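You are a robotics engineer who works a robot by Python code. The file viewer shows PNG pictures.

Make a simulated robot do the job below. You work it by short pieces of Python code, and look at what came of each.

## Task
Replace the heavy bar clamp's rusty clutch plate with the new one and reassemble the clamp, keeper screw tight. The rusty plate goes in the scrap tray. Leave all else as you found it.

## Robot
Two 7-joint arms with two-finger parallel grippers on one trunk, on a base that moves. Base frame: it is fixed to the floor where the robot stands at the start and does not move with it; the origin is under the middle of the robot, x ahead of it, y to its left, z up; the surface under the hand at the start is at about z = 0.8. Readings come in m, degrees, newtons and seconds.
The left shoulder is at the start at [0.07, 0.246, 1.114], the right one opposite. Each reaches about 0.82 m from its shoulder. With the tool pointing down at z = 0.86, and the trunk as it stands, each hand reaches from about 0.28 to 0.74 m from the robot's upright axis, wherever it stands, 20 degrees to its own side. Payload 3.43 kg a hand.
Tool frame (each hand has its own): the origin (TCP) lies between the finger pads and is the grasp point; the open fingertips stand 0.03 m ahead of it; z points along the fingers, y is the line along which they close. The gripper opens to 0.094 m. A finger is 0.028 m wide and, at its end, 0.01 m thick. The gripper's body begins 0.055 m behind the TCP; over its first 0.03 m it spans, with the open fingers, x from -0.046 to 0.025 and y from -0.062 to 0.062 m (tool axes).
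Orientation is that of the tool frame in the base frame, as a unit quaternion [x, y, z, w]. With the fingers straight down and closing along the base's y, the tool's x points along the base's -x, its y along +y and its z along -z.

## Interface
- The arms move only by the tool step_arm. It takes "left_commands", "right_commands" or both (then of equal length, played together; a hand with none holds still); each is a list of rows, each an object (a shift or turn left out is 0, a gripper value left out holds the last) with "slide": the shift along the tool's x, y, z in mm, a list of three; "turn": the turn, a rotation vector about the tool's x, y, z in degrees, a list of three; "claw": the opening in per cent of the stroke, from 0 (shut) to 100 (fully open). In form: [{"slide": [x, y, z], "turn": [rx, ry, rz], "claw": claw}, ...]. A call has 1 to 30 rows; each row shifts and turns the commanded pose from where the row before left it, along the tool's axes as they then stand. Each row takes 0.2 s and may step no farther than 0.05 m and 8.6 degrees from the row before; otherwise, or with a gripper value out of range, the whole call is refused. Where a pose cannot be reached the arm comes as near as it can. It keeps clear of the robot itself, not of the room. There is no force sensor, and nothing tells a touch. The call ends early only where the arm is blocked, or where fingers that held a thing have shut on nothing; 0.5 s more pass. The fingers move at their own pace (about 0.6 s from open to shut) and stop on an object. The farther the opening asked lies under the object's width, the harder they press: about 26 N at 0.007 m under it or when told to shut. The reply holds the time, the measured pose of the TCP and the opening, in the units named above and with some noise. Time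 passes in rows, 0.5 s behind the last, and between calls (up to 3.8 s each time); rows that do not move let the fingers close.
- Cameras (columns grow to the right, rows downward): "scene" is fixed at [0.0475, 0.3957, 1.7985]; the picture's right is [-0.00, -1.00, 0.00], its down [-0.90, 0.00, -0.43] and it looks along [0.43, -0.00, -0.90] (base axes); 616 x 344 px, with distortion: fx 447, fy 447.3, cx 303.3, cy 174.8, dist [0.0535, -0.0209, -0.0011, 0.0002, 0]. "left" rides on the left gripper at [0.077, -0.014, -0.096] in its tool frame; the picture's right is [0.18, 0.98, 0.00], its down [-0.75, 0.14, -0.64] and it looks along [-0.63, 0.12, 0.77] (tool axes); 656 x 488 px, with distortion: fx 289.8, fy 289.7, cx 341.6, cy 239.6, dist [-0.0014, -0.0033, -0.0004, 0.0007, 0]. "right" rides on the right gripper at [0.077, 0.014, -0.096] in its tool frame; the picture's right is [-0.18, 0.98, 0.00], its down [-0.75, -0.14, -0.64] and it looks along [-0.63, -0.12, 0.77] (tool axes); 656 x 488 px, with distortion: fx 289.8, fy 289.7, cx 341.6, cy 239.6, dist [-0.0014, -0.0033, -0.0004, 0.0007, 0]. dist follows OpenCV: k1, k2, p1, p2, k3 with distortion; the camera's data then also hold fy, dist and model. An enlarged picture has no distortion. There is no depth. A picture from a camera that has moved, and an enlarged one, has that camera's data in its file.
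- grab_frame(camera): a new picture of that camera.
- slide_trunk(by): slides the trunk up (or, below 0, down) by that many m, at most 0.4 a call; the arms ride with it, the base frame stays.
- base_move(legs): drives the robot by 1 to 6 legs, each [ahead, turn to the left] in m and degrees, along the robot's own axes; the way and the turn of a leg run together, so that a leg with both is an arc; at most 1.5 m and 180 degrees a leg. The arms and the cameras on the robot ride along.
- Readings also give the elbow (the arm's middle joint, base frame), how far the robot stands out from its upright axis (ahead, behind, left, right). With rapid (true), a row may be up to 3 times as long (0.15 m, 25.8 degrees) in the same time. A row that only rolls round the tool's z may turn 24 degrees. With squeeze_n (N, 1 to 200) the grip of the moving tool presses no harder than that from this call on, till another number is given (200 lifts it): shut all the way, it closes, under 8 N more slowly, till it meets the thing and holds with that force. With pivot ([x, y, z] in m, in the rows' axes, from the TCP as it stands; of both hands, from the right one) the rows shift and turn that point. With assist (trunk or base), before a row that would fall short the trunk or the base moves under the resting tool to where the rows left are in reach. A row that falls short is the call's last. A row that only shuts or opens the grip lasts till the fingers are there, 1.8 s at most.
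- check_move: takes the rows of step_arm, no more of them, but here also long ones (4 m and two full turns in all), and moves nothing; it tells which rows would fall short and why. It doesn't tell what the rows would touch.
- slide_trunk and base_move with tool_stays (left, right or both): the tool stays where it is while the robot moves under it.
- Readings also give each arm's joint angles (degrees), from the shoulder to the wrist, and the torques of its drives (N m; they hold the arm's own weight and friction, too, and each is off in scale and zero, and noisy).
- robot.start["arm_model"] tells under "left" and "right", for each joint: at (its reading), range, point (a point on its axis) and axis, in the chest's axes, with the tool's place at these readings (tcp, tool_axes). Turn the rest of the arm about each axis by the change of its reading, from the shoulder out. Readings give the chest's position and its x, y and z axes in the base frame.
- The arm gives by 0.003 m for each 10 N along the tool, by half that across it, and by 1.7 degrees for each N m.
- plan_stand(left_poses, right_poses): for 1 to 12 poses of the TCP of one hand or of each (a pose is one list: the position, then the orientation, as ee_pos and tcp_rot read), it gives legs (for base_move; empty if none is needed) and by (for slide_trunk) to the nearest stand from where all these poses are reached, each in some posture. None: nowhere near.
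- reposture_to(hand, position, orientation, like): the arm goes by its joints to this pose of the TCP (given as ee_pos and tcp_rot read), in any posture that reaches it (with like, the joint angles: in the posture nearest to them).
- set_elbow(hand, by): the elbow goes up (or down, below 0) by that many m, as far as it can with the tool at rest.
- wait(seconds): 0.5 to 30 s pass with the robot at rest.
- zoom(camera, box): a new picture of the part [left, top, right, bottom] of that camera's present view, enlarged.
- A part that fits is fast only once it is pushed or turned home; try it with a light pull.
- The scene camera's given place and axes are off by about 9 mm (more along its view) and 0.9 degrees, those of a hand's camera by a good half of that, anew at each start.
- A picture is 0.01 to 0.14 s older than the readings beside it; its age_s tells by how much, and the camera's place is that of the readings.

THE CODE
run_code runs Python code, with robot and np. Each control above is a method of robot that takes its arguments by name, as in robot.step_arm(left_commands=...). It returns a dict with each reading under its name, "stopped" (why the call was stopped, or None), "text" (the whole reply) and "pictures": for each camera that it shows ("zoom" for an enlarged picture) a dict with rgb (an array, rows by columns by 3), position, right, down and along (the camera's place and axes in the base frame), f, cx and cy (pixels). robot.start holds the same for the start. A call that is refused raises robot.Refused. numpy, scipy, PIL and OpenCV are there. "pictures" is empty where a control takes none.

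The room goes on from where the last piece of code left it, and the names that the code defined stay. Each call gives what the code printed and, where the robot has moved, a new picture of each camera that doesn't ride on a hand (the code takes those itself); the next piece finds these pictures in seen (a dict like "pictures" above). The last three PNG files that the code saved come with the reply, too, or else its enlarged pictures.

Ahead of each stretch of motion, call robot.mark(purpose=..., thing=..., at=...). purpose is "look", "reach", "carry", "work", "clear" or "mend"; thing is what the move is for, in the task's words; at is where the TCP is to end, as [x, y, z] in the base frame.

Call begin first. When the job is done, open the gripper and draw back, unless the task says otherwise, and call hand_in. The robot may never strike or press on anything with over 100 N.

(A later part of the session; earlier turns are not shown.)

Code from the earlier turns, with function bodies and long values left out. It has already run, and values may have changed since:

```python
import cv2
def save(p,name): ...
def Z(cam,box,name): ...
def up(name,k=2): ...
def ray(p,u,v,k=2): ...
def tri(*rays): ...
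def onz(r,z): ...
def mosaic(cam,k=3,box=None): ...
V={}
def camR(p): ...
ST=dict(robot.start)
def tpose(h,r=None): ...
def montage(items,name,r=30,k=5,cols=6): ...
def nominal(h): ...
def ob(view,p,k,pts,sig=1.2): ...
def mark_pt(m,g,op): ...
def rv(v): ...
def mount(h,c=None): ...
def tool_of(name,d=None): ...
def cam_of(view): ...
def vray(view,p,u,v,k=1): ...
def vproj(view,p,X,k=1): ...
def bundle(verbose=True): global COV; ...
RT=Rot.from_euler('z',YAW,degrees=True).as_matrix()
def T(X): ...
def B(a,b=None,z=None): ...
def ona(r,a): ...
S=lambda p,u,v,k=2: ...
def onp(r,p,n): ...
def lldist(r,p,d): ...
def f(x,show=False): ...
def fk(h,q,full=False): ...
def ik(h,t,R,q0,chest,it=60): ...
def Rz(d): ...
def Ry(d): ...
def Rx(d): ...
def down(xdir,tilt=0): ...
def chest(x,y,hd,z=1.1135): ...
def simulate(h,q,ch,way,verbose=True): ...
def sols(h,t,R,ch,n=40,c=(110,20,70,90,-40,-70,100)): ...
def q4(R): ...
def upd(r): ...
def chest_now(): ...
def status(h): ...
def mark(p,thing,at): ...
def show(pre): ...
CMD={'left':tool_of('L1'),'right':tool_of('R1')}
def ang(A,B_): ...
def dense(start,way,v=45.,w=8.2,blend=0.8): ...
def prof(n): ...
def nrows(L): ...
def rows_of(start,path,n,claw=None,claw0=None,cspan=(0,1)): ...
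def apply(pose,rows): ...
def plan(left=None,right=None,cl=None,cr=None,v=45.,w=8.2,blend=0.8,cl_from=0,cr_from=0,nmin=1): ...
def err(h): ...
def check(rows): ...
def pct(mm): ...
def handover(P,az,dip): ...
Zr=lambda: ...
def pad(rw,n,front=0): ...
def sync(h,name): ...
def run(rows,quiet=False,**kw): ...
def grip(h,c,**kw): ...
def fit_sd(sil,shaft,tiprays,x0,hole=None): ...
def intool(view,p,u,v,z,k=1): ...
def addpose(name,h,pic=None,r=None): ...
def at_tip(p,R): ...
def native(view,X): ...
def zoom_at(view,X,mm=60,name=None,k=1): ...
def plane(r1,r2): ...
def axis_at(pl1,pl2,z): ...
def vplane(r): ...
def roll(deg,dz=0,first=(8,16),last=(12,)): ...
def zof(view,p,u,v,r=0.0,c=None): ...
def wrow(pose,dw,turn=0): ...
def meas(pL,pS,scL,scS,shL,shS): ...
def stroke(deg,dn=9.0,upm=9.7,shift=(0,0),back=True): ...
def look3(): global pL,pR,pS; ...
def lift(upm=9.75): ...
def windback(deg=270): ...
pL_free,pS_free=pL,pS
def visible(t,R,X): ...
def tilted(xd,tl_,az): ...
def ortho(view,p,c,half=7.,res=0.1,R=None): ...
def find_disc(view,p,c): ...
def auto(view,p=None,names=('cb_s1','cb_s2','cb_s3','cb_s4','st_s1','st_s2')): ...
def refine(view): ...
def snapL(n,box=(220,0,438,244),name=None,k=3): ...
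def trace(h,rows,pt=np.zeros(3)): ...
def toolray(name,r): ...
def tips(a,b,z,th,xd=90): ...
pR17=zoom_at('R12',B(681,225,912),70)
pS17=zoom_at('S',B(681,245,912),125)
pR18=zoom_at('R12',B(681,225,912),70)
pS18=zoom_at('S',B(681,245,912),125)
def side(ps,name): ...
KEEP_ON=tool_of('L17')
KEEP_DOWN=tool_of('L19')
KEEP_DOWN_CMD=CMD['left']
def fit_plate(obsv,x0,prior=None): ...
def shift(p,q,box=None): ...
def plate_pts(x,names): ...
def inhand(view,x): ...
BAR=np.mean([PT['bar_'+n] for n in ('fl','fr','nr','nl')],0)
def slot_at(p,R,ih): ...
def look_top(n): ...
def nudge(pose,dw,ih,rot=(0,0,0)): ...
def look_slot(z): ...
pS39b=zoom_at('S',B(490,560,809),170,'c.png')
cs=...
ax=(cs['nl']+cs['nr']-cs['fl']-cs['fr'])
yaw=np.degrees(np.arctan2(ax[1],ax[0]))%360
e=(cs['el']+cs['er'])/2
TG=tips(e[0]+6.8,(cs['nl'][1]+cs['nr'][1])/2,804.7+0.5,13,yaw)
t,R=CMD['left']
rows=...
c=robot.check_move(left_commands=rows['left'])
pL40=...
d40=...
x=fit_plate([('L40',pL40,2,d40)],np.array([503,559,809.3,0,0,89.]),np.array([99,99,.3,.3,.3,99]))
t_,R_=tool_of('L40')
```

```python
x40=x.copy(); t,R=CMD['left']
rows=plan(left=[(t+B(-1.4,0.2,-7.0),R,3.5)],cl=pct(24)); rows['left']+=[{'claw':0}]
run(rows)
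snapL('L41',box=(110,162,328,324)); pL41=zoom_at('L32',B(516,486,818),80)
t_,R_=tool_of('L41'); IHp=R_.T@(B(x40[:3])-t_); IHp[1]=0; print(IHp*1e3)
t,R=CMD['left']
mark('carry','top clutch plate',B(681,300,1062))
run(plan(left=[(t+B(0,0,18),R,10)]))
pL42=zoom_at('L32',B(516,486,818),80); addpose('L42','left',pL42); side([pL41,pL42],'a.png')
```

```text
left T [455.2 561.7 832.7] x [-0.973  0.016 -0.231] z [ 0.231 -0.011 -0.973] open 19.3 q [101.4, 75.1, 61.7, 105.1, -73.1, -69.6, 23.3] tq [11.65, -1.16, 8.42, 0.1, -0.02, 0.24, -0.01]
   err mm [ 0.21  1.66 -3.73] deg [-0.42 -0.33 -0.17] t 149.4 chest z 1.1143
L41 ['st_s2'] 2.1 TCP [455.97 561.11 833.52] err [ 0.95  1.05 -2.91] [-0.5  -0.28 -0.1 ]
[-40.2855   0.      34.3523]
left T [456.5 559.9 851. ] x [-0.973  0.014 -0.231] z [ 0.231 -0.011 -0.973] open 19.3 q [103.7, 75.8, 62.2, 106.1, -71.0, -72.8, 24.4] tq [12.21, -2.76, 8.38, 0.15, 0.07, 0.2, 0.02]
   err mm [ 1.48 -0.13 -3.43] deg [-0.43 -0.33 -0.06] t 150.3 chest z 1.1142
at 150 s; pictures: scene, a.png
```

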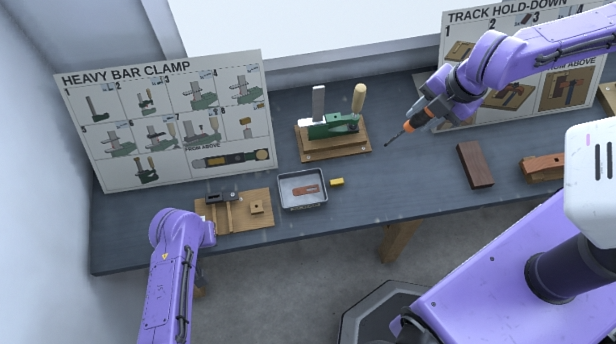

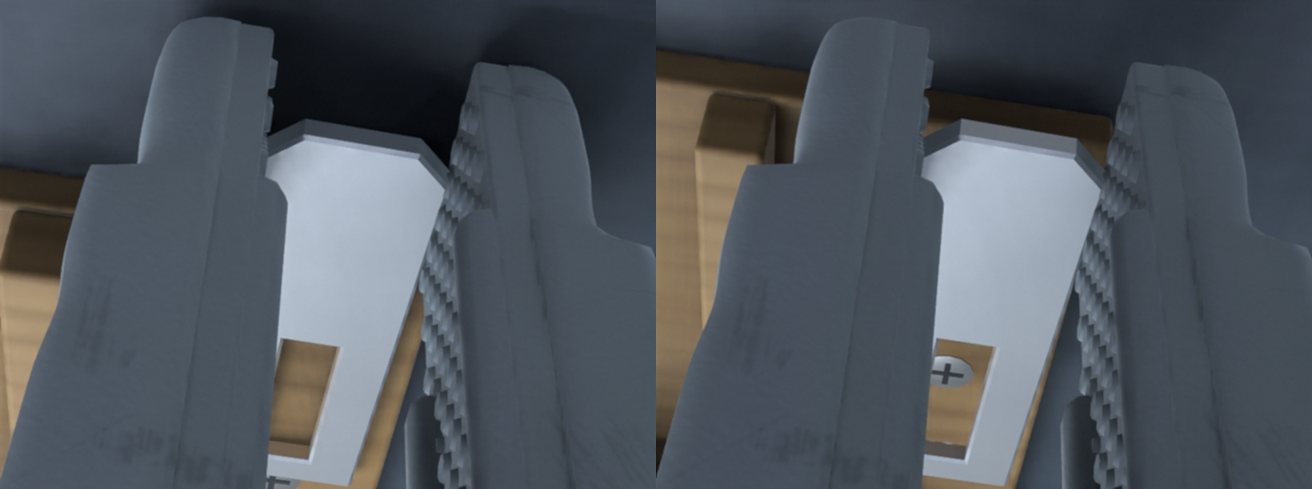

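```python
R13=down(90.2,13.2)
HV=slot_at(BAR+B(-0.7,0.3,3+4+1.2),R13,IHp)
t,R=CMD['left']
rows=plan(left=[(t+B(15,-25,55),down(168,13.2)),(HV[0]+B(-35,35,15),down(98,13.2)),(HV[0]+B(0,3,6),R13,18),HV+(3.5,)],blend=1.2)
c=robot.check_move(left_commands=rows['left']); print(len(rows['left']),c['text']); trace('left',rows,IHp)
if 'every row' in c['text']:
    run(rows)
    pL43,pR43,pS43=look_top('43')
    pL43=zoom_at('L32',B(516,480,818),80,'a.png')
```

```text
17 every row is in reach
[[506, 550, 845], [514, 531, 874], [529, 505, 899], [546, 477, 917], [562, 449, 936], [578, 422, 954], [593, 396, 973], [607, 370, 991], [621, 345, 1010], [634, 321, 1028], [647, 298, 1045], [659, 282, 1050], [669, 270, 1048], [678, 260, 1044], [681, 256, 1041], [681, 255, 1039], [681, 254, 1038]]
left T [ 681.9  302.4 1061.1] x [-0.     0.972 -0.233] z [ 0.001 -0.233 -0.972] open 19.3 q [106.8, 11.4, 83.5, 52.5, -24.1, -114.5, -34.4] tq [19.63, 1.36, 6.62, -1.65, 0.09, 0.35, -0.04]
   err mm [ 1.51  1.08 -0.99] deg [-0.27 -0.03 -0.17] t 154.0 chest z 1.1147
L43 ['cb_s1', 'cb_s2', 'cb_s3'] 2.7 TCP [ 681.23  301.63 1061.5 ] err [ 0.86  0.29 -0.59] [-0.33  0.03 -0.16]
at 154 s; pictures: scene, b.png, a.png
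```

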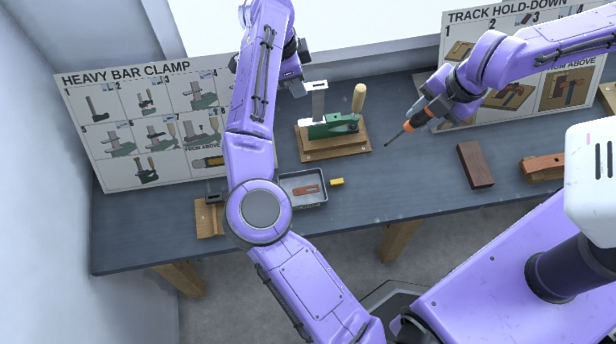

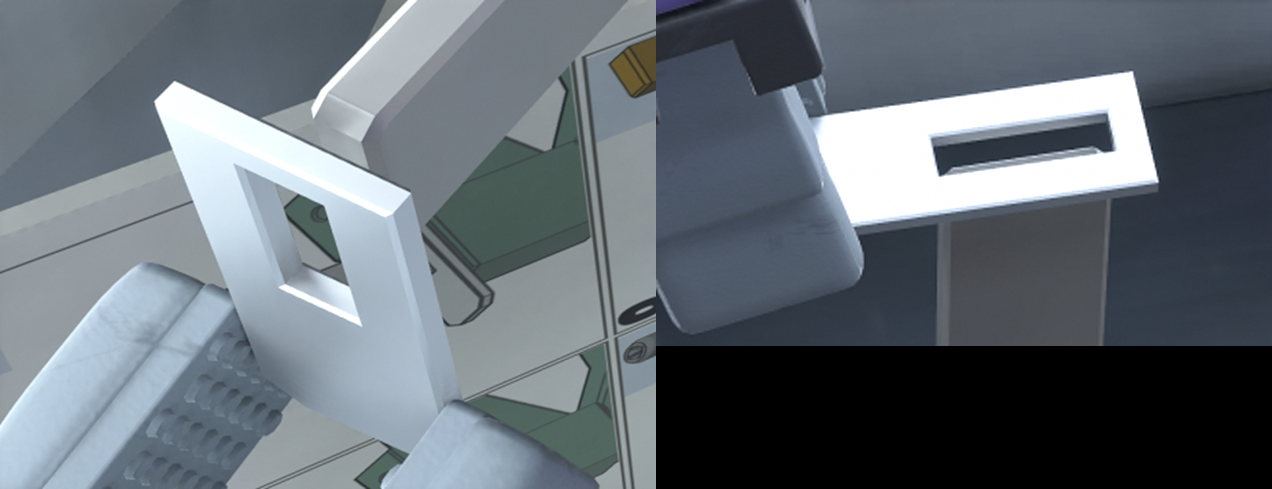

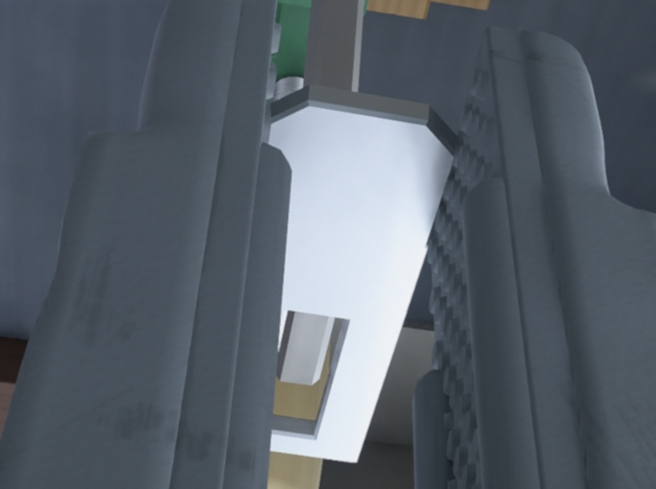

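```python
oS=('S',pS43,1,{'sfl':(929-656,135),'sfr':(1109-656,110),'snr':(1117-656,151),'snl':(938-656,177),'tfr':(1133-656,72),'tnr':(1158-656,181)})
oR=('R35',pR43,1,{'sfr':(233,163),'snr':(325,203),'sfl':(278,289),'snl':(362,326),'tfr':(155,104),'tnr':(388,218)})
x=fit_plate([oS,oR],[681,254,1036,0,0,0]); off=x[:3]-T(BAR); print(off)
if np.abs(off[:2]).max()<2.5:
    p1=nudge(CMD['left'],(-off[0],-off[1]-0.1,-2.5),IHp); p2=nudge(p1,(0,0,-12),IHp)
    run(plan(left=[p1+(1.8,),p2+(3.0,)],blend=0.4))
    pL44,pR44,pS44=look_slot(1022)
```

```text
plate [ 680.45  254.08 1037.12    0.34   -0.69   -0.56] +- [0.04 0.06 0.04 0.15 0.28 0.13] rms 1.71
[-0.7909  0.1052  7.4817]
left T [ 683.   301.6 1047.8] x [-0.     0.972 -0.236] z [ 0.    -0.236 -0.972] open 19.3 q [105.7, 11.8, 83.0, 53.4, -25.5, -112.5, -35.6] tq [19.48, 2.62, 6.08, -2.1, -0.34, 0.03, -0.07]
   err mm [1.87 0.44 0.21] deg [-0.43 -0.01 -0.17] t 156.0 chest z 1.1147
at 156 s; pictures: scene, b.png, a.png
```

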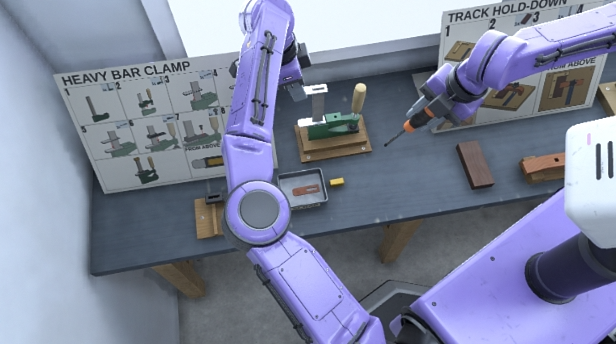

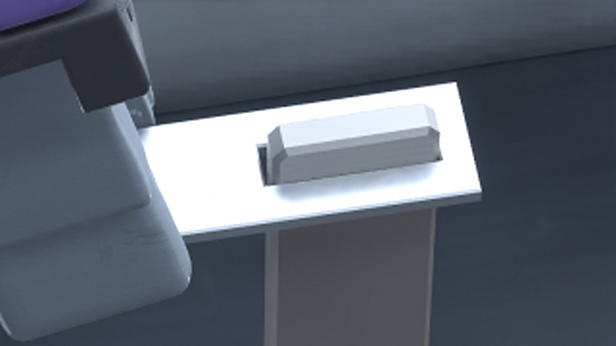

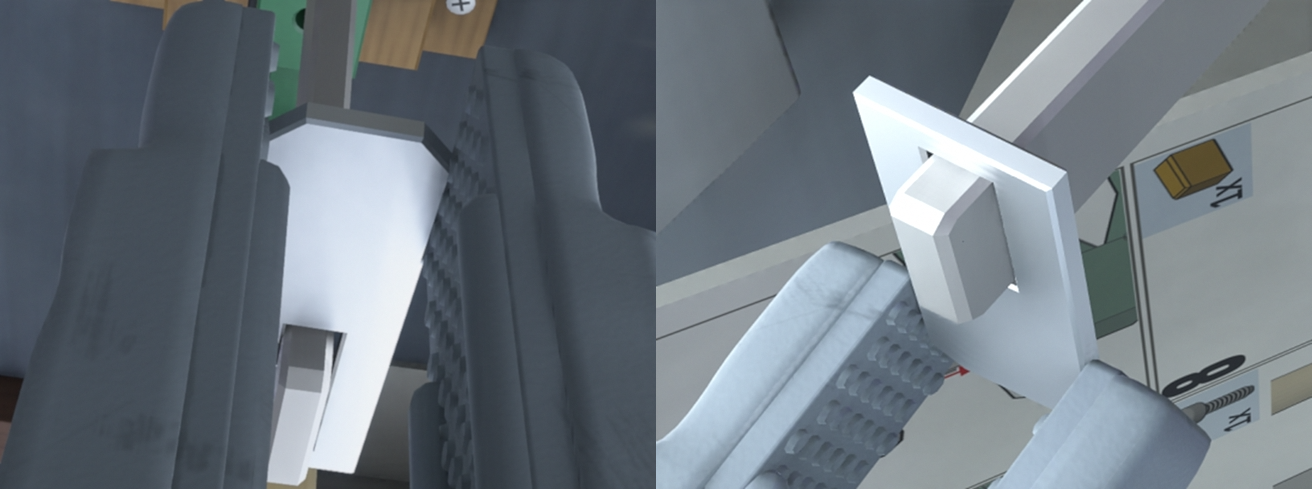

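```python
p0=nudge(CMD['left'],(-0.5,-0.4,-14),IHp,(0,0,0.35)); p1=nudge(p0,(-0.4,-0.7,-92.5),IHp); p2=nudge(p1,(0,0,-6.4),IHp)
mark('carry','top clutch plate',p2[0])
run(plan(left=[p0+(10,),p1+(13,),p2+(3.5,)],blend=0.6))
snapL('L45',box=(220,0,500,244))
pL45,pR45,pS45=look_slot(907)
```

```text
left T [680.1 301.  934. ] x [-0.009  0.972 -0.234] z [ 0.003 -0.234 -0.972] open 19.3 q [95.4, 14.8, 81.4, 60.1, -38.9, -98.2, -40.9] tq [19.61, 1.22, 7.45, -0.58, 0.12, 0.34, -0.08]
   err mm [ 0.08  0.93 -0.69] deg [-0.36 -0.05 -0.03] t 158.6 chest z 1.1144
L45 ['cb_s2', 'cb_s3'] 2.0 TCP [680.74 300.3  934.67] err [ 0.76  0.27 -0.02] [-0.35 -0.01  0.06]
at 159 s; pictures: scene, b.png, a.png
```

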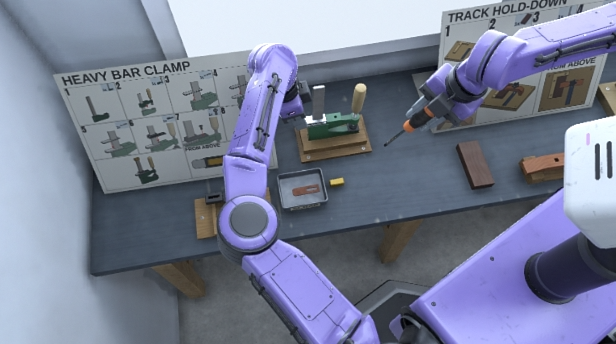

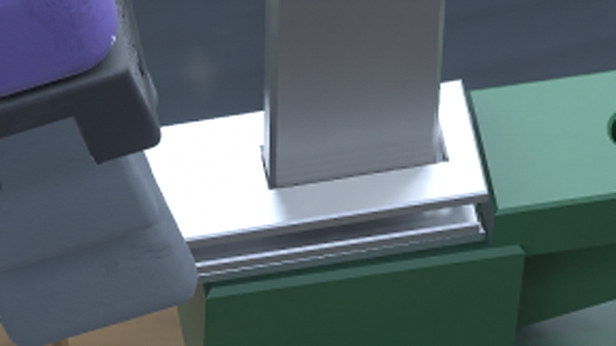

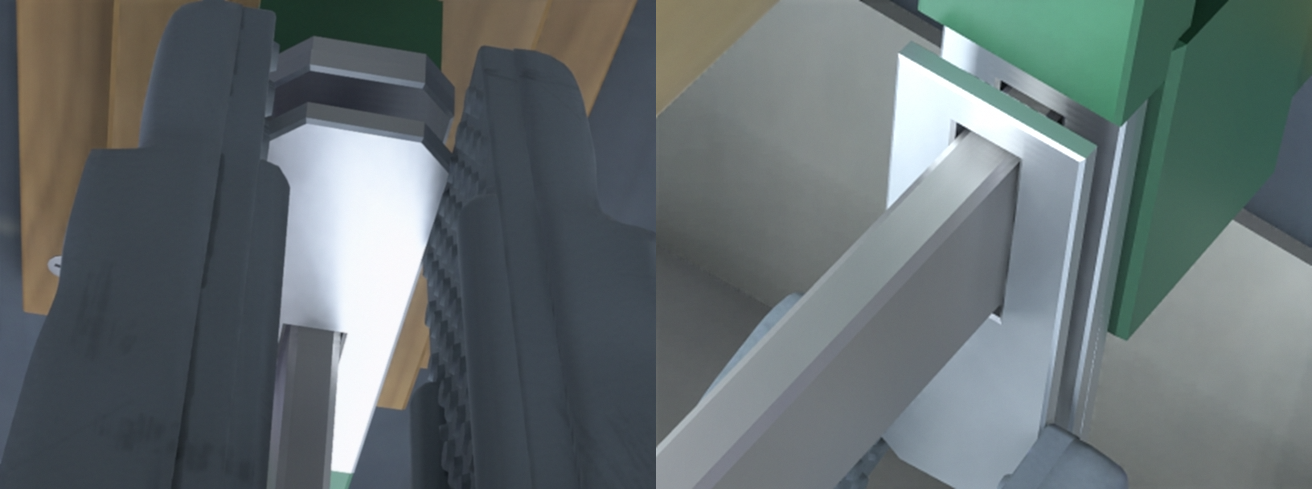

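```python
run({'left':[wrow(CMD['left'],[-0.2,0.7,-1.3]),Zr(),{'claw':pct(32)}]},quiet=True)
pL46,pR46,pS46=look_slot(905); print(ST['left_opening'])
pS46b=zoom_at('S',B(562,505,820),130,'c.png')
```

```text
0.0322
at 159 s; pictures: scene, b.png, a.png, c.png
```

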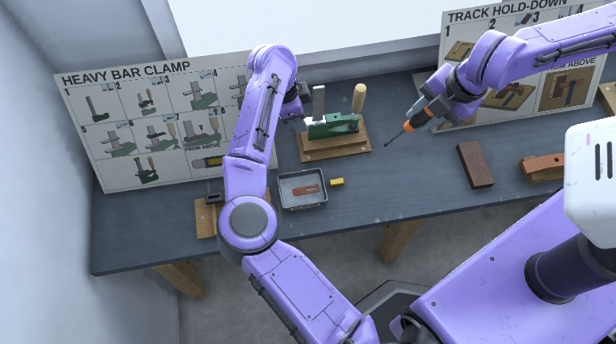

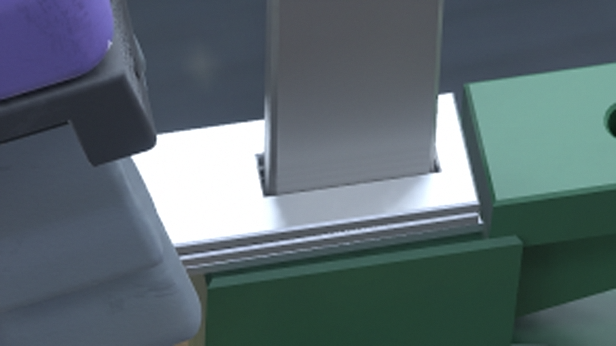

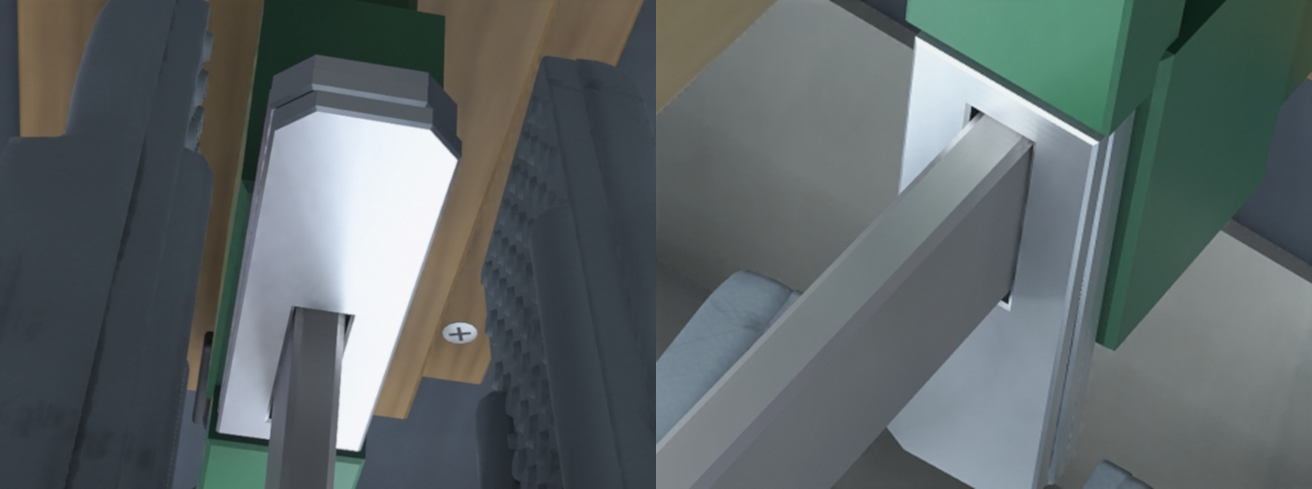

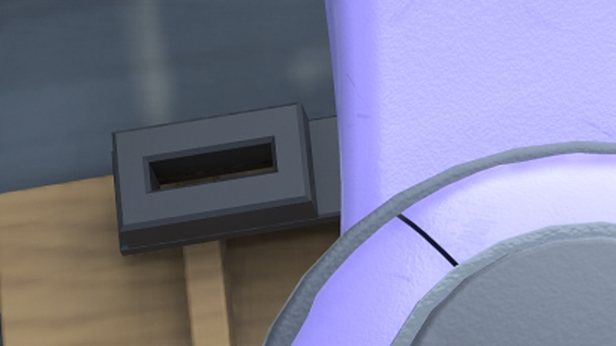

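```python
snapL('L46',box=(220,0,500,244))
pa=zoom_at('L46',B(681,298,902),32); pb=zoom_at('R35',B(673,285,902),36); side([pa,pb],'a.png')
pc=zoom_at('R35',B(673,245,902),36); pd=zoom_at('S',B(671,260,902),65); side([pc,pd],'b.png')
```

```text
L46 ['cb_s2', 'cb_s3', 'cb_s4'] 1.8 TCP [680.31 301.3  933.03] err [ 0.53  0.57 -0.36] [-0.38  0.04  0.02]
at 159 s; pictures: a.png, b.png
```

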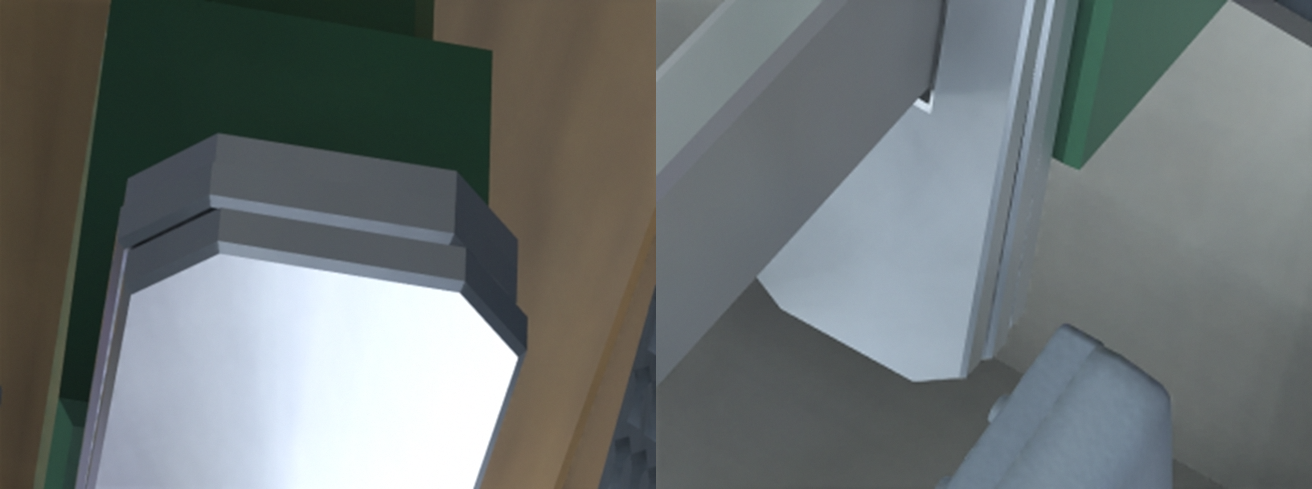

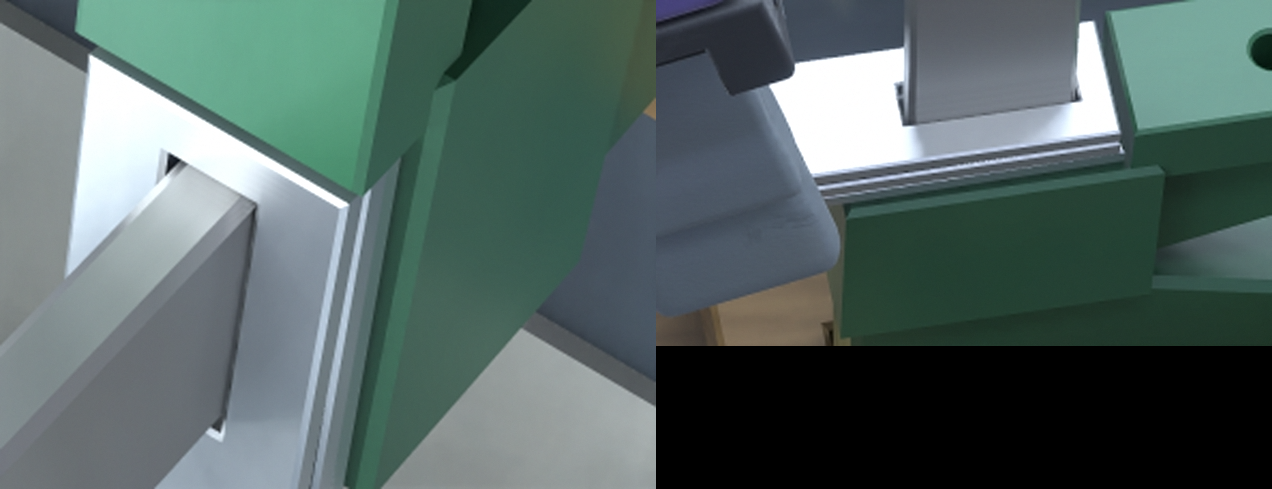

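```python
for a_,b_ in (((221,253),(916-656,381)),((461,292),(781-656,308))):
    X,e=tri(vray('L46',pa,*a_),vray('R35',pb,*b_)); print(T(X).round(2),e.round(2))
ks={n:T(onz(S(pS46b,*uv,1),.8293)) for n,uv in {'fl':(143,157),'fr':(274,136),'nr':(278,171),'nl':(146,194)}.items()}; print({k:v[:2].round(1) for k,v in ks.items()},np.mean(list(ks.values()),0))
print(T(KEEP_DOWN[0]),T(KEEP_ON[0]),T(KEEP_DOWN_CMD[0]))
if abs(T(X)[2]-906.2)<0.6:
    t,R=CMD['left']; R35=down(90,35)
    KP=(KEEP_DOWN_CMD[0]+B(0,0,1.8),R35)
    rows=plan(left=[(t+B(0,16,16),R,14),tips(610,410,915,24),(KP[0]+B(0,0,45),R35,35),(KP[0]+B(0,2,14),R35,14),KP+(4.5,)],blend=1.0)
    c=robot.check_move(left_commands=rows['left']); print(len(rows['left']),c['text']); trace('left',rows,np.array([.014,0,.03]))
    if 'every row' in c['text']:
        mark('reach','keeper',KP[0])
        run(rows)
        snapL('L47',box=(110,0,546,320)); 
        side([V['L19']['rgb'][300:760,380:900],V['L47']['rgb'][300:760,380:900]],'a.png')
        pS47=zoom_at('S',B(681,250,905),125); pR47=zoom_at('R12',B(681,240,905),80); side([pS47,pR47],'b.png')
```

```text
[675.32 300.5  906.32] [0.22 0.22]
[687.13 300.48 906.39] [0.07 0.07]
{'fl': array([567.5, 536.8]), 'fr': array([567.3, 509.2]), 'nr': array([559.2, 509.2]), 'nl': array([559. , 536.9])} [563.222  523.0166 829.3   ]
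[562.9947 544.8543 849.593 ] [681.7062 275.2908 938.9272] [562.     544.1999 848.5997]
16 every row is in reach
[[680, 311, 905], [679, 319, 912], [667, 341, 915], [644, 374, 913], [621, 408, 910], [604, 439, 903], [592, 466, 892], [580, 494, 880], [569, 522, 869], [562, 538, 857], [562, 540, 844], [562, 540, 832], [562, 540, 827], [562, 539, 823], [562, 539, 819], [562, 538, 818]]
left T [561.8 545.2 849.8] x [ 0.001  0.818 -0.575] z [ 0.002 -0.575 -0.818] open 32.2 q [79.8, 39.5, 88.5, 44.7, -20.6, -111.8, -75.9] tq [18.68, 1.51, 5.95, 0.02, 0.46, 0.2, -0.02]
   err mm [-0.22  1.04 -0.6 ] deg [-0.1  -0.1   0.03] t 163.2 chest z 1.1142
L47 ['st_s1'] 0.5 TCP [562.85 545.35 849.46] err [ 0.85  1.15 -0.94] [-0.05 -0.04  0.04]
at 163 s; pictures: scene, a.png, b.png
```

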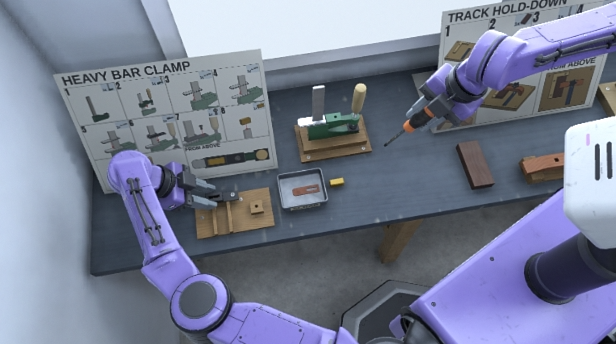

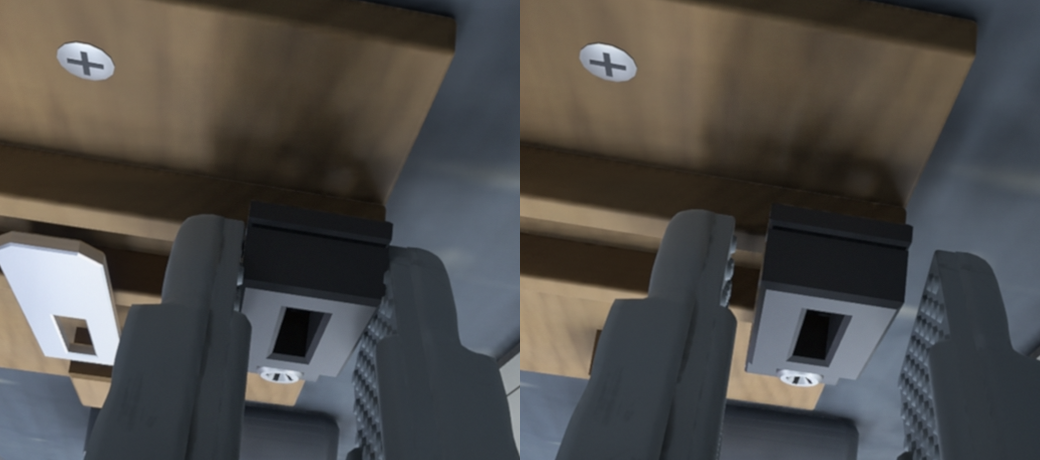

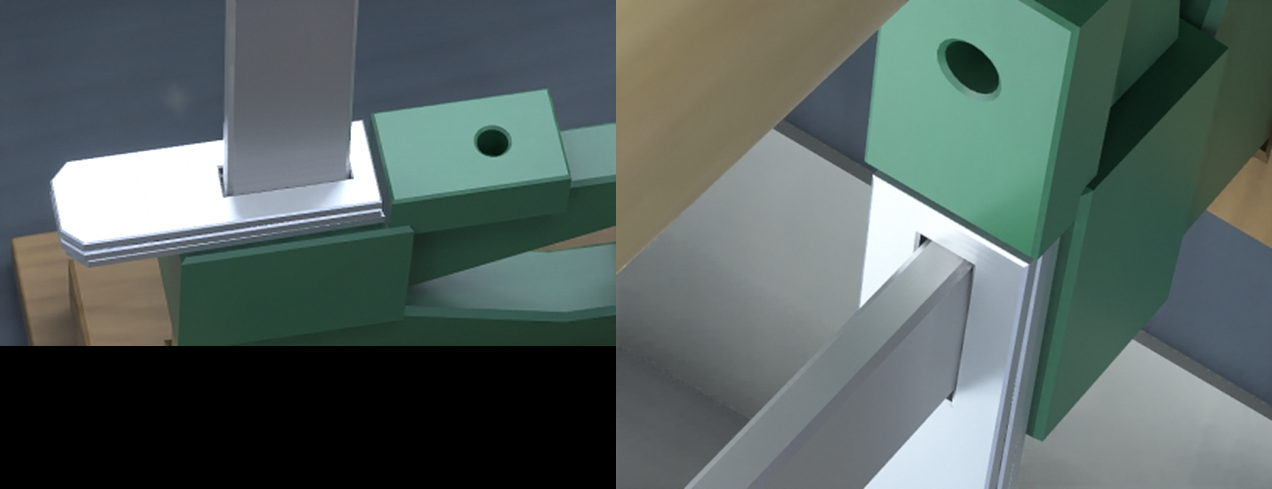

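```python
run({'left':[{'claw':0}]},quiet=True); print(ST['left_opening'])
t,R=CMD['left']
HV=(B(680.1,276.0,1069.3),R)
rows=plan(left=[(t+B(0,0,22),R,11),(t+B(8,-35,75),R,35),(HV[0]+B(-40,30,16),R),(HV[0]+B(-2,2,6),R,16),HV+(3.5,)],blend=1.0)
c=robot.check_move(left_commands=rows['left']); print(len(rows['left']),c['text'])
if 'every row' in c['text'] and ST['left_opening']>0.02:
    mark('carry','keeper',HV[0])
    run(rows)
    snapL('L48',box=(220,0,438,320),name='a.png')
    pR48=zoom_at('R35',B(681,232,1036),90); pS48=zoom_at('S',B(681,237,1036),110); side([pR48,pS48],'b.png')
```

```text
0.0223
17 every row is in reach
left T [ 679.2  276.7 1069.6] x [ 0.001  0.818 -0.575] z [ 0.002 -0.575 -0.818] open 22.3 q [101.7, 15.2, 88.9, 52.3, -13.1, -109.0, -39.6] tq [19.97, 0.17, 7.17, -0.84, 0.56, 0.41, -0.06]
   err mm [-0.89  0.74  0.3 ] deg [-0.1  -0.1   0.03] t 167.6 chest z 1.1145
L48 ['cb_s1', 'cb_s4'] 1.6 TCP [ 678.87  277.32 1069.48] err [-1.23  1.32  0.18] [-0.07 -0.01  0.09]
at 168 s; pictures: scene, a.png, b.png
```

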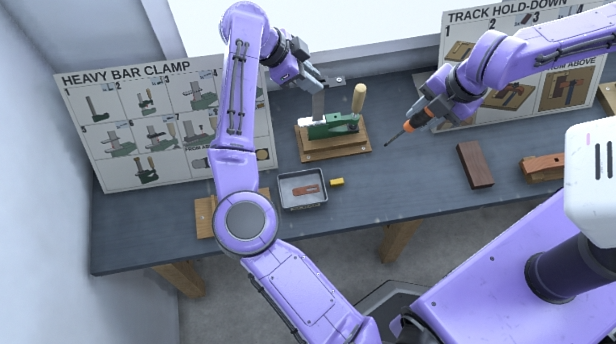

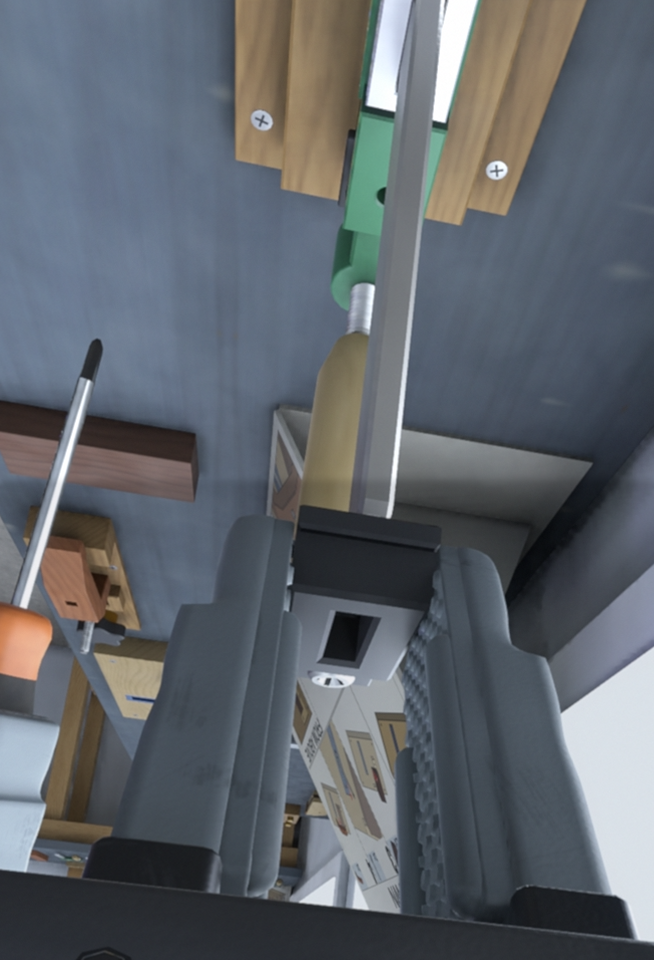

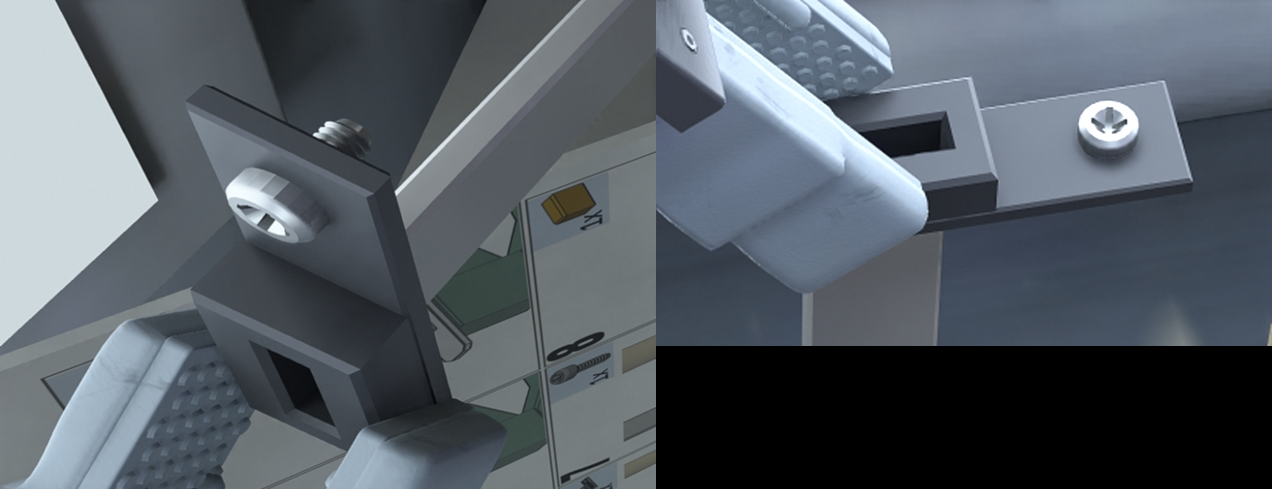

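```python
Q={}
for n,a_,b_ in (('k_fr',(189,108),(1160,82)),('k_nr',(366,196),(1186,179)),('s_fr',(251,341),(948,111)),('s_nr',(311,368),(956,149)),('c_fr',(196,304),(967,79)),('c_nr',(350,374),(990,175)),('head',(262,217),(1108,120))):
    X,e=tri(vray('R35',pR48,*a_),S(pS48,b_[0]-656,b_[1],1)); Q[n]=T(X); print(n,T(X).round(2),e.round(2))
print('tip z',zof('R35',pR48,348,131,0,B(Q['head'])))
sc=(Q['s_fr']+Q['s_nr'])/2+[0,13.8,0]; print(sc-T(BAR))
print('left view slot',T(onz(vray('L48',V['L48'],356.5,614.5),sc[2]/1e3)),T(onz(vray('L48',V['L48'],339,665),sc[2]/1e3)),'bar',T(onp(vray('L48',V['L48'],376,500),B(0,266.6,0),RT[:,1])))
print('orig',T(tri(vray('R12',pR18,955-656,204),S(pS18,1089-616,122,1))[0]),T(tool_of('L18')[0]),'hole now',T(tri(S(pS47,492.5,141,1),vray('R35',pR47,969.5-616,68))[0]))
```

```text
k_fr [ 690.75  199.47 1039.92] [0.07 0.07]
k_nr [ 668.94  199.54 1040.01] [0.05 0.05]
s_fr [ 683.25  240.36 1050.59] [0.17 0.17]
s_nr [ 675.09  240.56 1050.39] [0.09 0.09]
c_fr [ 689.69  235.61 1050.5 ] [0.12 0.12]
c_nr [ 668.87  235.7  1050.13] [0.11 0.11]
head [ 681.08  211.41 1044.07] [0.08 0.08]
tip z 1028.9436823784356
[-2.0669  0.2885 20.847 ]
left view slot [ 679.0598  268.35   1050.49  ] [ 679.2996  241.6473 1050.49  ] bar [ 680.4454  266.6    1028.0701]
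orig [680.3697 211.2165 920.9258] [680.9028 275.2421 946.4411] hole now [681.1288 210.9482 904.5169]
at 168 s; pictures: none, as the robot has not moved
```

```python
pa=zoom_at('R35',B(681,211,1038),36); pb=zoom_at('S',B(681,211,1040),50); side([pa,pb],'a.png')
pc=zoom_at('L48',B(681,211,1042),36); side([pc,pL_free],'b.png')
```

```text
at 168 s; pictures: a.png, b.png
```

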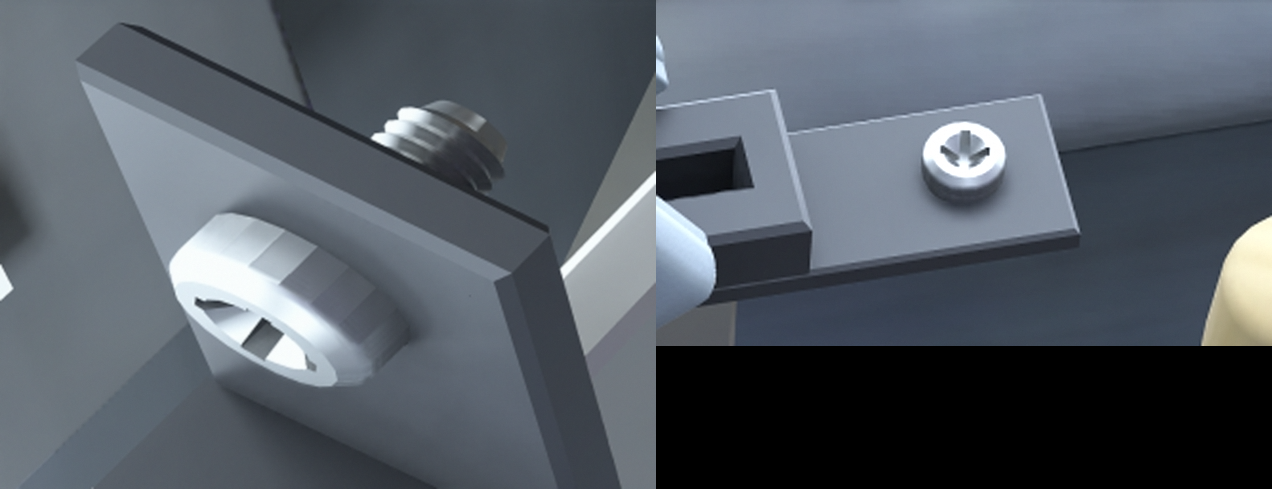

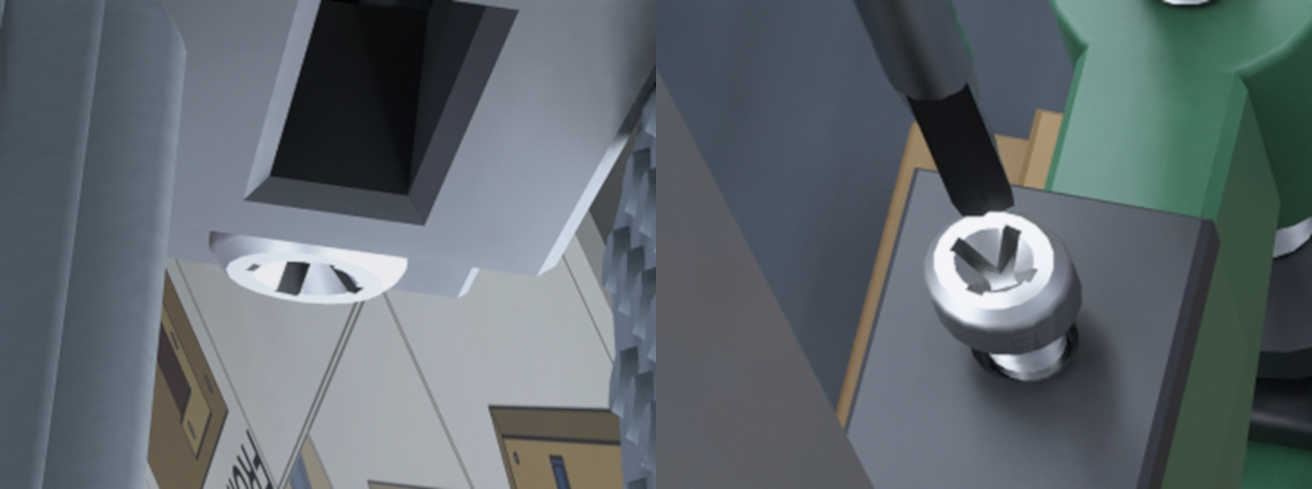

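```python
Hd,e=tri(vray('R35',pa,257,333),S(pb,964.5-656,149,1)); print('head',T(Hd).round(2),e)
print('left',T(onp(vray('L48',pc,305,275),Hd,RT[:,1])).round(2),'k_fr by left',T(onp(vray('L48',pc,459,297),B(0,199.5,0),RT[:,1])).round(2))
for uv in [(290,288),(431,170),(446,143),(470,118)]: print(T(onp(vray('R35',pa,*uv),Hd,RT[:,1])).round(2))
for n,a_,b_ in (('k_fr',(80,80),(1037,95)),('k_nr',(497,282),(1074,229))):
    X,e=tri(vray('R35',pa,*a_),S(pb,b_[0]-656,b_[1],1)); print(n,T(X).round(2),e.round(2))
# the same corners and head when the keeper was first lifted
for n,a_,b_ in (('k_nr',(1091-656,152),(1160-616,166)),('head',(955-656,204),(1089-616,122))):
    X,e=tri(vray('R12',pR18,*a_),S(pS18,*b_,1)); print('then',n,T(X).round(2),e.round(2))
for n,a_,b_ in (('k_nr',(464,107),(541,182)),('head',(309,180),(472,128))):
    X,e=tri(vray('R12',pR17,*a_),S(pS17,*b_,1)); print('seated',n,T(X).round(2),e.round(2))
```

```text
head [ 680.72  211.3  1044.26] [0.1108 0.1108]
left [ 680.22  211.3  1044.21] k_fr by left [ 690.24  199.5  1040.45]
[ 681.11  211.3  1041.18]
[ 680.35  211.3  1031.63]
[ 680.82  211.3  1029.82]
[ 680.88  211.3  1027.86]
k_fr [ 690.6   199.19 1040.28] [0.05 0.05]
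k_nr [ 668.61  199.12 1040.23] [0.04 0.04]
then k_nr [669.62 198.68 916.97] [0.5 0.5]
then head [680.37 211.22 920.93] [0.12 0.12]
seated k_nr [670.62 198.58 909.68] [0.46 0.46]
seated head [681.25 211.06 917.55] [0.06 0.06]
at 168 s; pictures: none, as the robot has not moved
```

```python
t_,R_=tool_of('L48'); IHk=R_.T@(B(679.2,254.4,1036.3)-t_); print(IHk*1e3)
p1=nudge(CMD['left'],(1.7,-0.4,-4.5),IHk,(0,0,-0.5))
run(plan(left=[p1+(3,)]))
pR49=zoom_at('R35',B(681,232,1036),90); pS49=zoom_at('S',B(681,237,1036),110)
def track(p,q,u,v,r=22,s=70):
    a=cv2.cvtColor(p['rgb'],cv2.COLOR_RGB2GRAY).astype(np.float32); b=cv2.cvtColor(q['rgb'],cv2.COLOR_RGB2GRAY).astype(np.float32)
    tm=cv2.getRectSubPix(a,(2*r+1,2*r+1),(u,v)); im=cv2.getRectSubPix(b,(2*(r+s)+1,)*2,(u,v)); sc=cv2.matchTemplate(im,tm,cv2.TM_CCOEFF_NORMED)
    i,j=np.unravel_index(sc[1:-1,1:-1].argmax(),(2*s-1,)*2); i+=1;j+=1
    pk=lambda l,c,r_: 0.5*(l-r_)/(l-2*c+r_)
    return u+j-s+pk(*sc[i,j-1:j+2]),v+i-s+pk(*sc[i-1:i+2,j])
for n,a_,b_ in (('k_nr',(366,196),(1186,179)),('s_fr',(251,341),(948,111)),('s_nr',(311,368),(956,149)),('head',(262,217),(1108,120))):
    X,e=tri(vray('R35',pR49,*track(pR48,pR49,*a_,r=14)),S(pS49,*track(pS48,pS49,b_[0]-656,b_[1],r=14,s=30),1)); print(n,T(X).round(2),(T(X)-Q[n]).round(2),e.round(2))
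side([pR49,pS49],'a.png')
```

```text
[ 0.3033  0.2886 40.3207]
left T [ 682.5  276.1 1064.6] x [ 0.008  0.819 -0.573] z [-0.005 -0.573 -0.819] open 22.3 q [101.3, 14.0, 88.8, 50.5, -12.9, -109.6, -40.5] tq [19.96, 0.47, 6.52, -0.82, 0.4, 0.52, -0.03]
   err mm [ 0.54  0.46 -0.2 ] deg [ 0.03 -0.03 -0.02] t 168.3 chest z 1.1145
k_nr [ 671.47  199.18 1035.85] [ 2.53 -0.36 -4.16] [0.05 0.05]
s_fr [ 686.17  239.86 1046.45] [ 2.92 -0.5  -4.14] [0.25 0.25]
s_nr [ 678.07  240.11 1046.23] [ 2.99 -0.45 -4.16] [0.18 0.18]
head [ 683.71  210.92 1039.91] [ 2.64 -0.49 -4.16] [0.16 0.16]
at 168 s; pictures: scene, a.png
```

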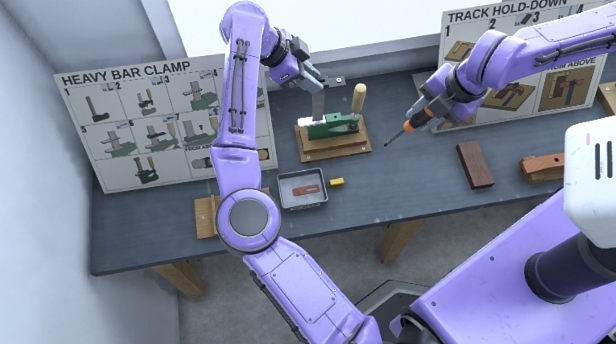

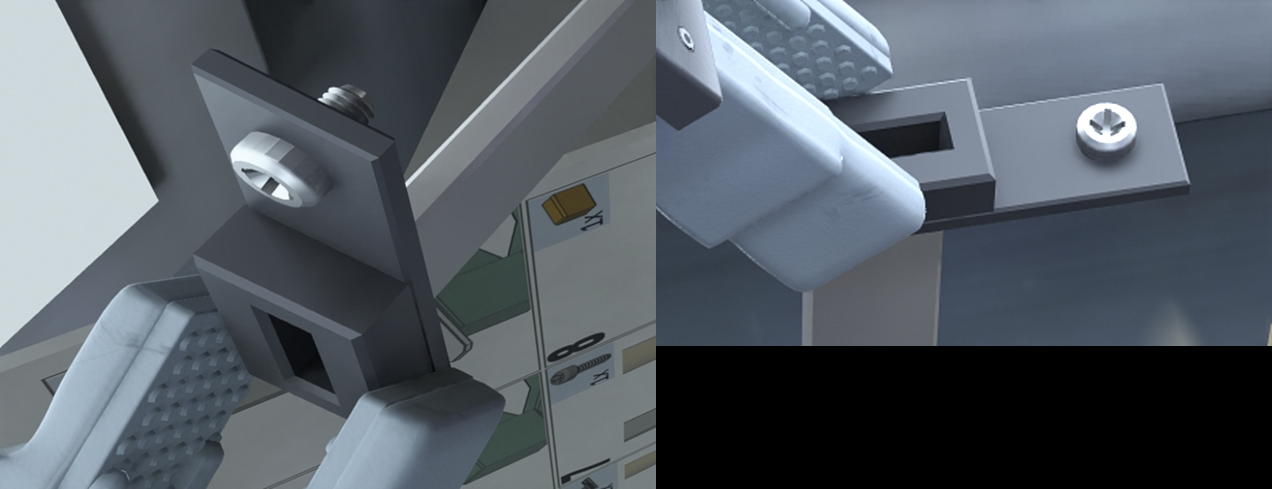

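```python
p1=nudge(CMD['left'],(-0.8,0,-2),IHk); p2=nudge(p1,(0,0,-19),IHk)
run(plan(left=[p1+(2,),p2+(4,)],blend=0.4))
pR50=zoom_at('R35',B(681,232,1020),90); pS50=zoom_at('S',B(681,237,1020),110,'b.png'); pL50=zoom_at('L48',B(680,255,1048),45); side([pR50,pL50],'a.png')
```

```text
left T [ 682.   276.  1042.5] x [ 0.007  0.819 -0.574] z [-0.006 -0.574 -0.819] open 22.3 q [99.6, 15.1, 87.9, 52.7, -15.0, -106.3, -42.6] tq [19.92, 1.21, 6.83, -0.32, 0.4, 0.61, -0.06]
   err mm [ 0.81  0.37 -1.3 ] deg [-0.04  0.06 -0.04] t 170.3 chest z 1.1145
at 170 s; pictures: scene, b.png, a.png
```

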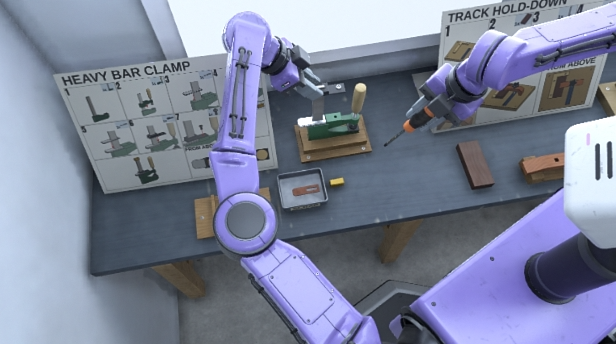

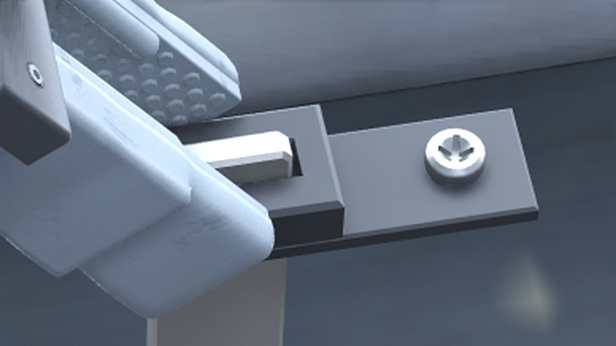

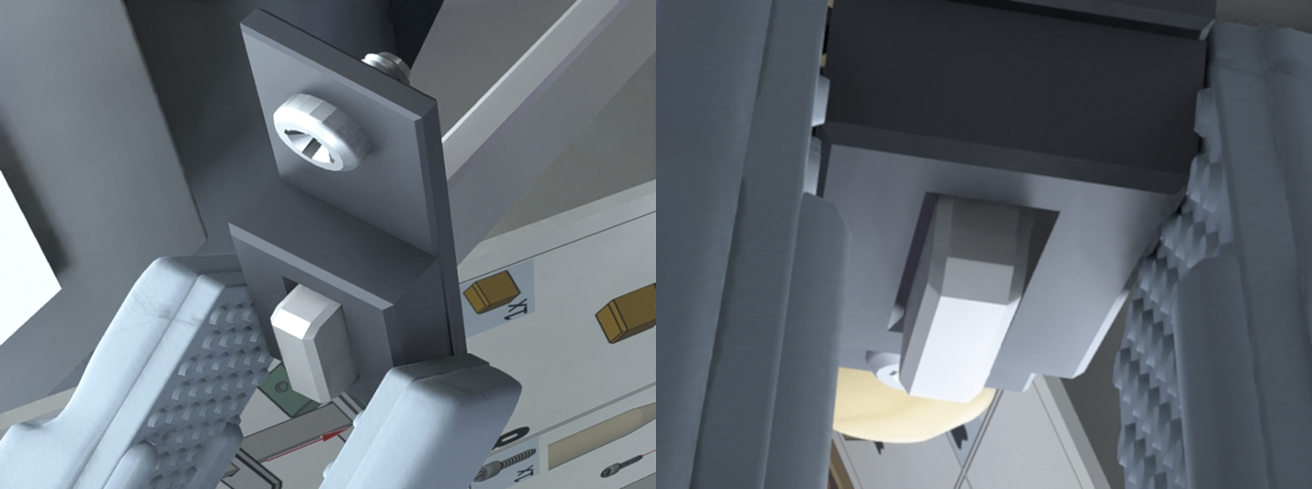

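```python
p1=nudge(CMD['left'],(-0.8,-0.4,-87),IHk,(0,0,-0.4)); p2=nudge(p1,(0,0,-6.5),IHk)
mark('carry','keeper',p2[0]-[0,0,.011])
run(plan(left=[p1+(16,),p2+(4,)],blend=0.6))
pR51=zoom_at('R12',B(681,225,912),70); pS51=zoom_at('S',B(681,245,912),125,'b.png'); pL51=zoom_at('L48',B(680,255,1048),45); side([pR51,pL51],'a.png')
```

```text
left T [681.  276.5 949.6] x [ 0.015  0.819 -0.573] z [-0.01  -0.573 -0.819] open 22.3 q [90.9, 16.5, 86.5, 55.5, -23.5, -96.7, -51.1] tq [19.78, -0.19, 7.33, -0.29, 0.44, 0.42, -0.05]
   err mm [ 0.43  1.28 -0.7 ] deg [ 0.03 -0.02 -0.13] t 172.4 chest z 1.1144
at 172 s; pictures: scene, b.png, a.png
```

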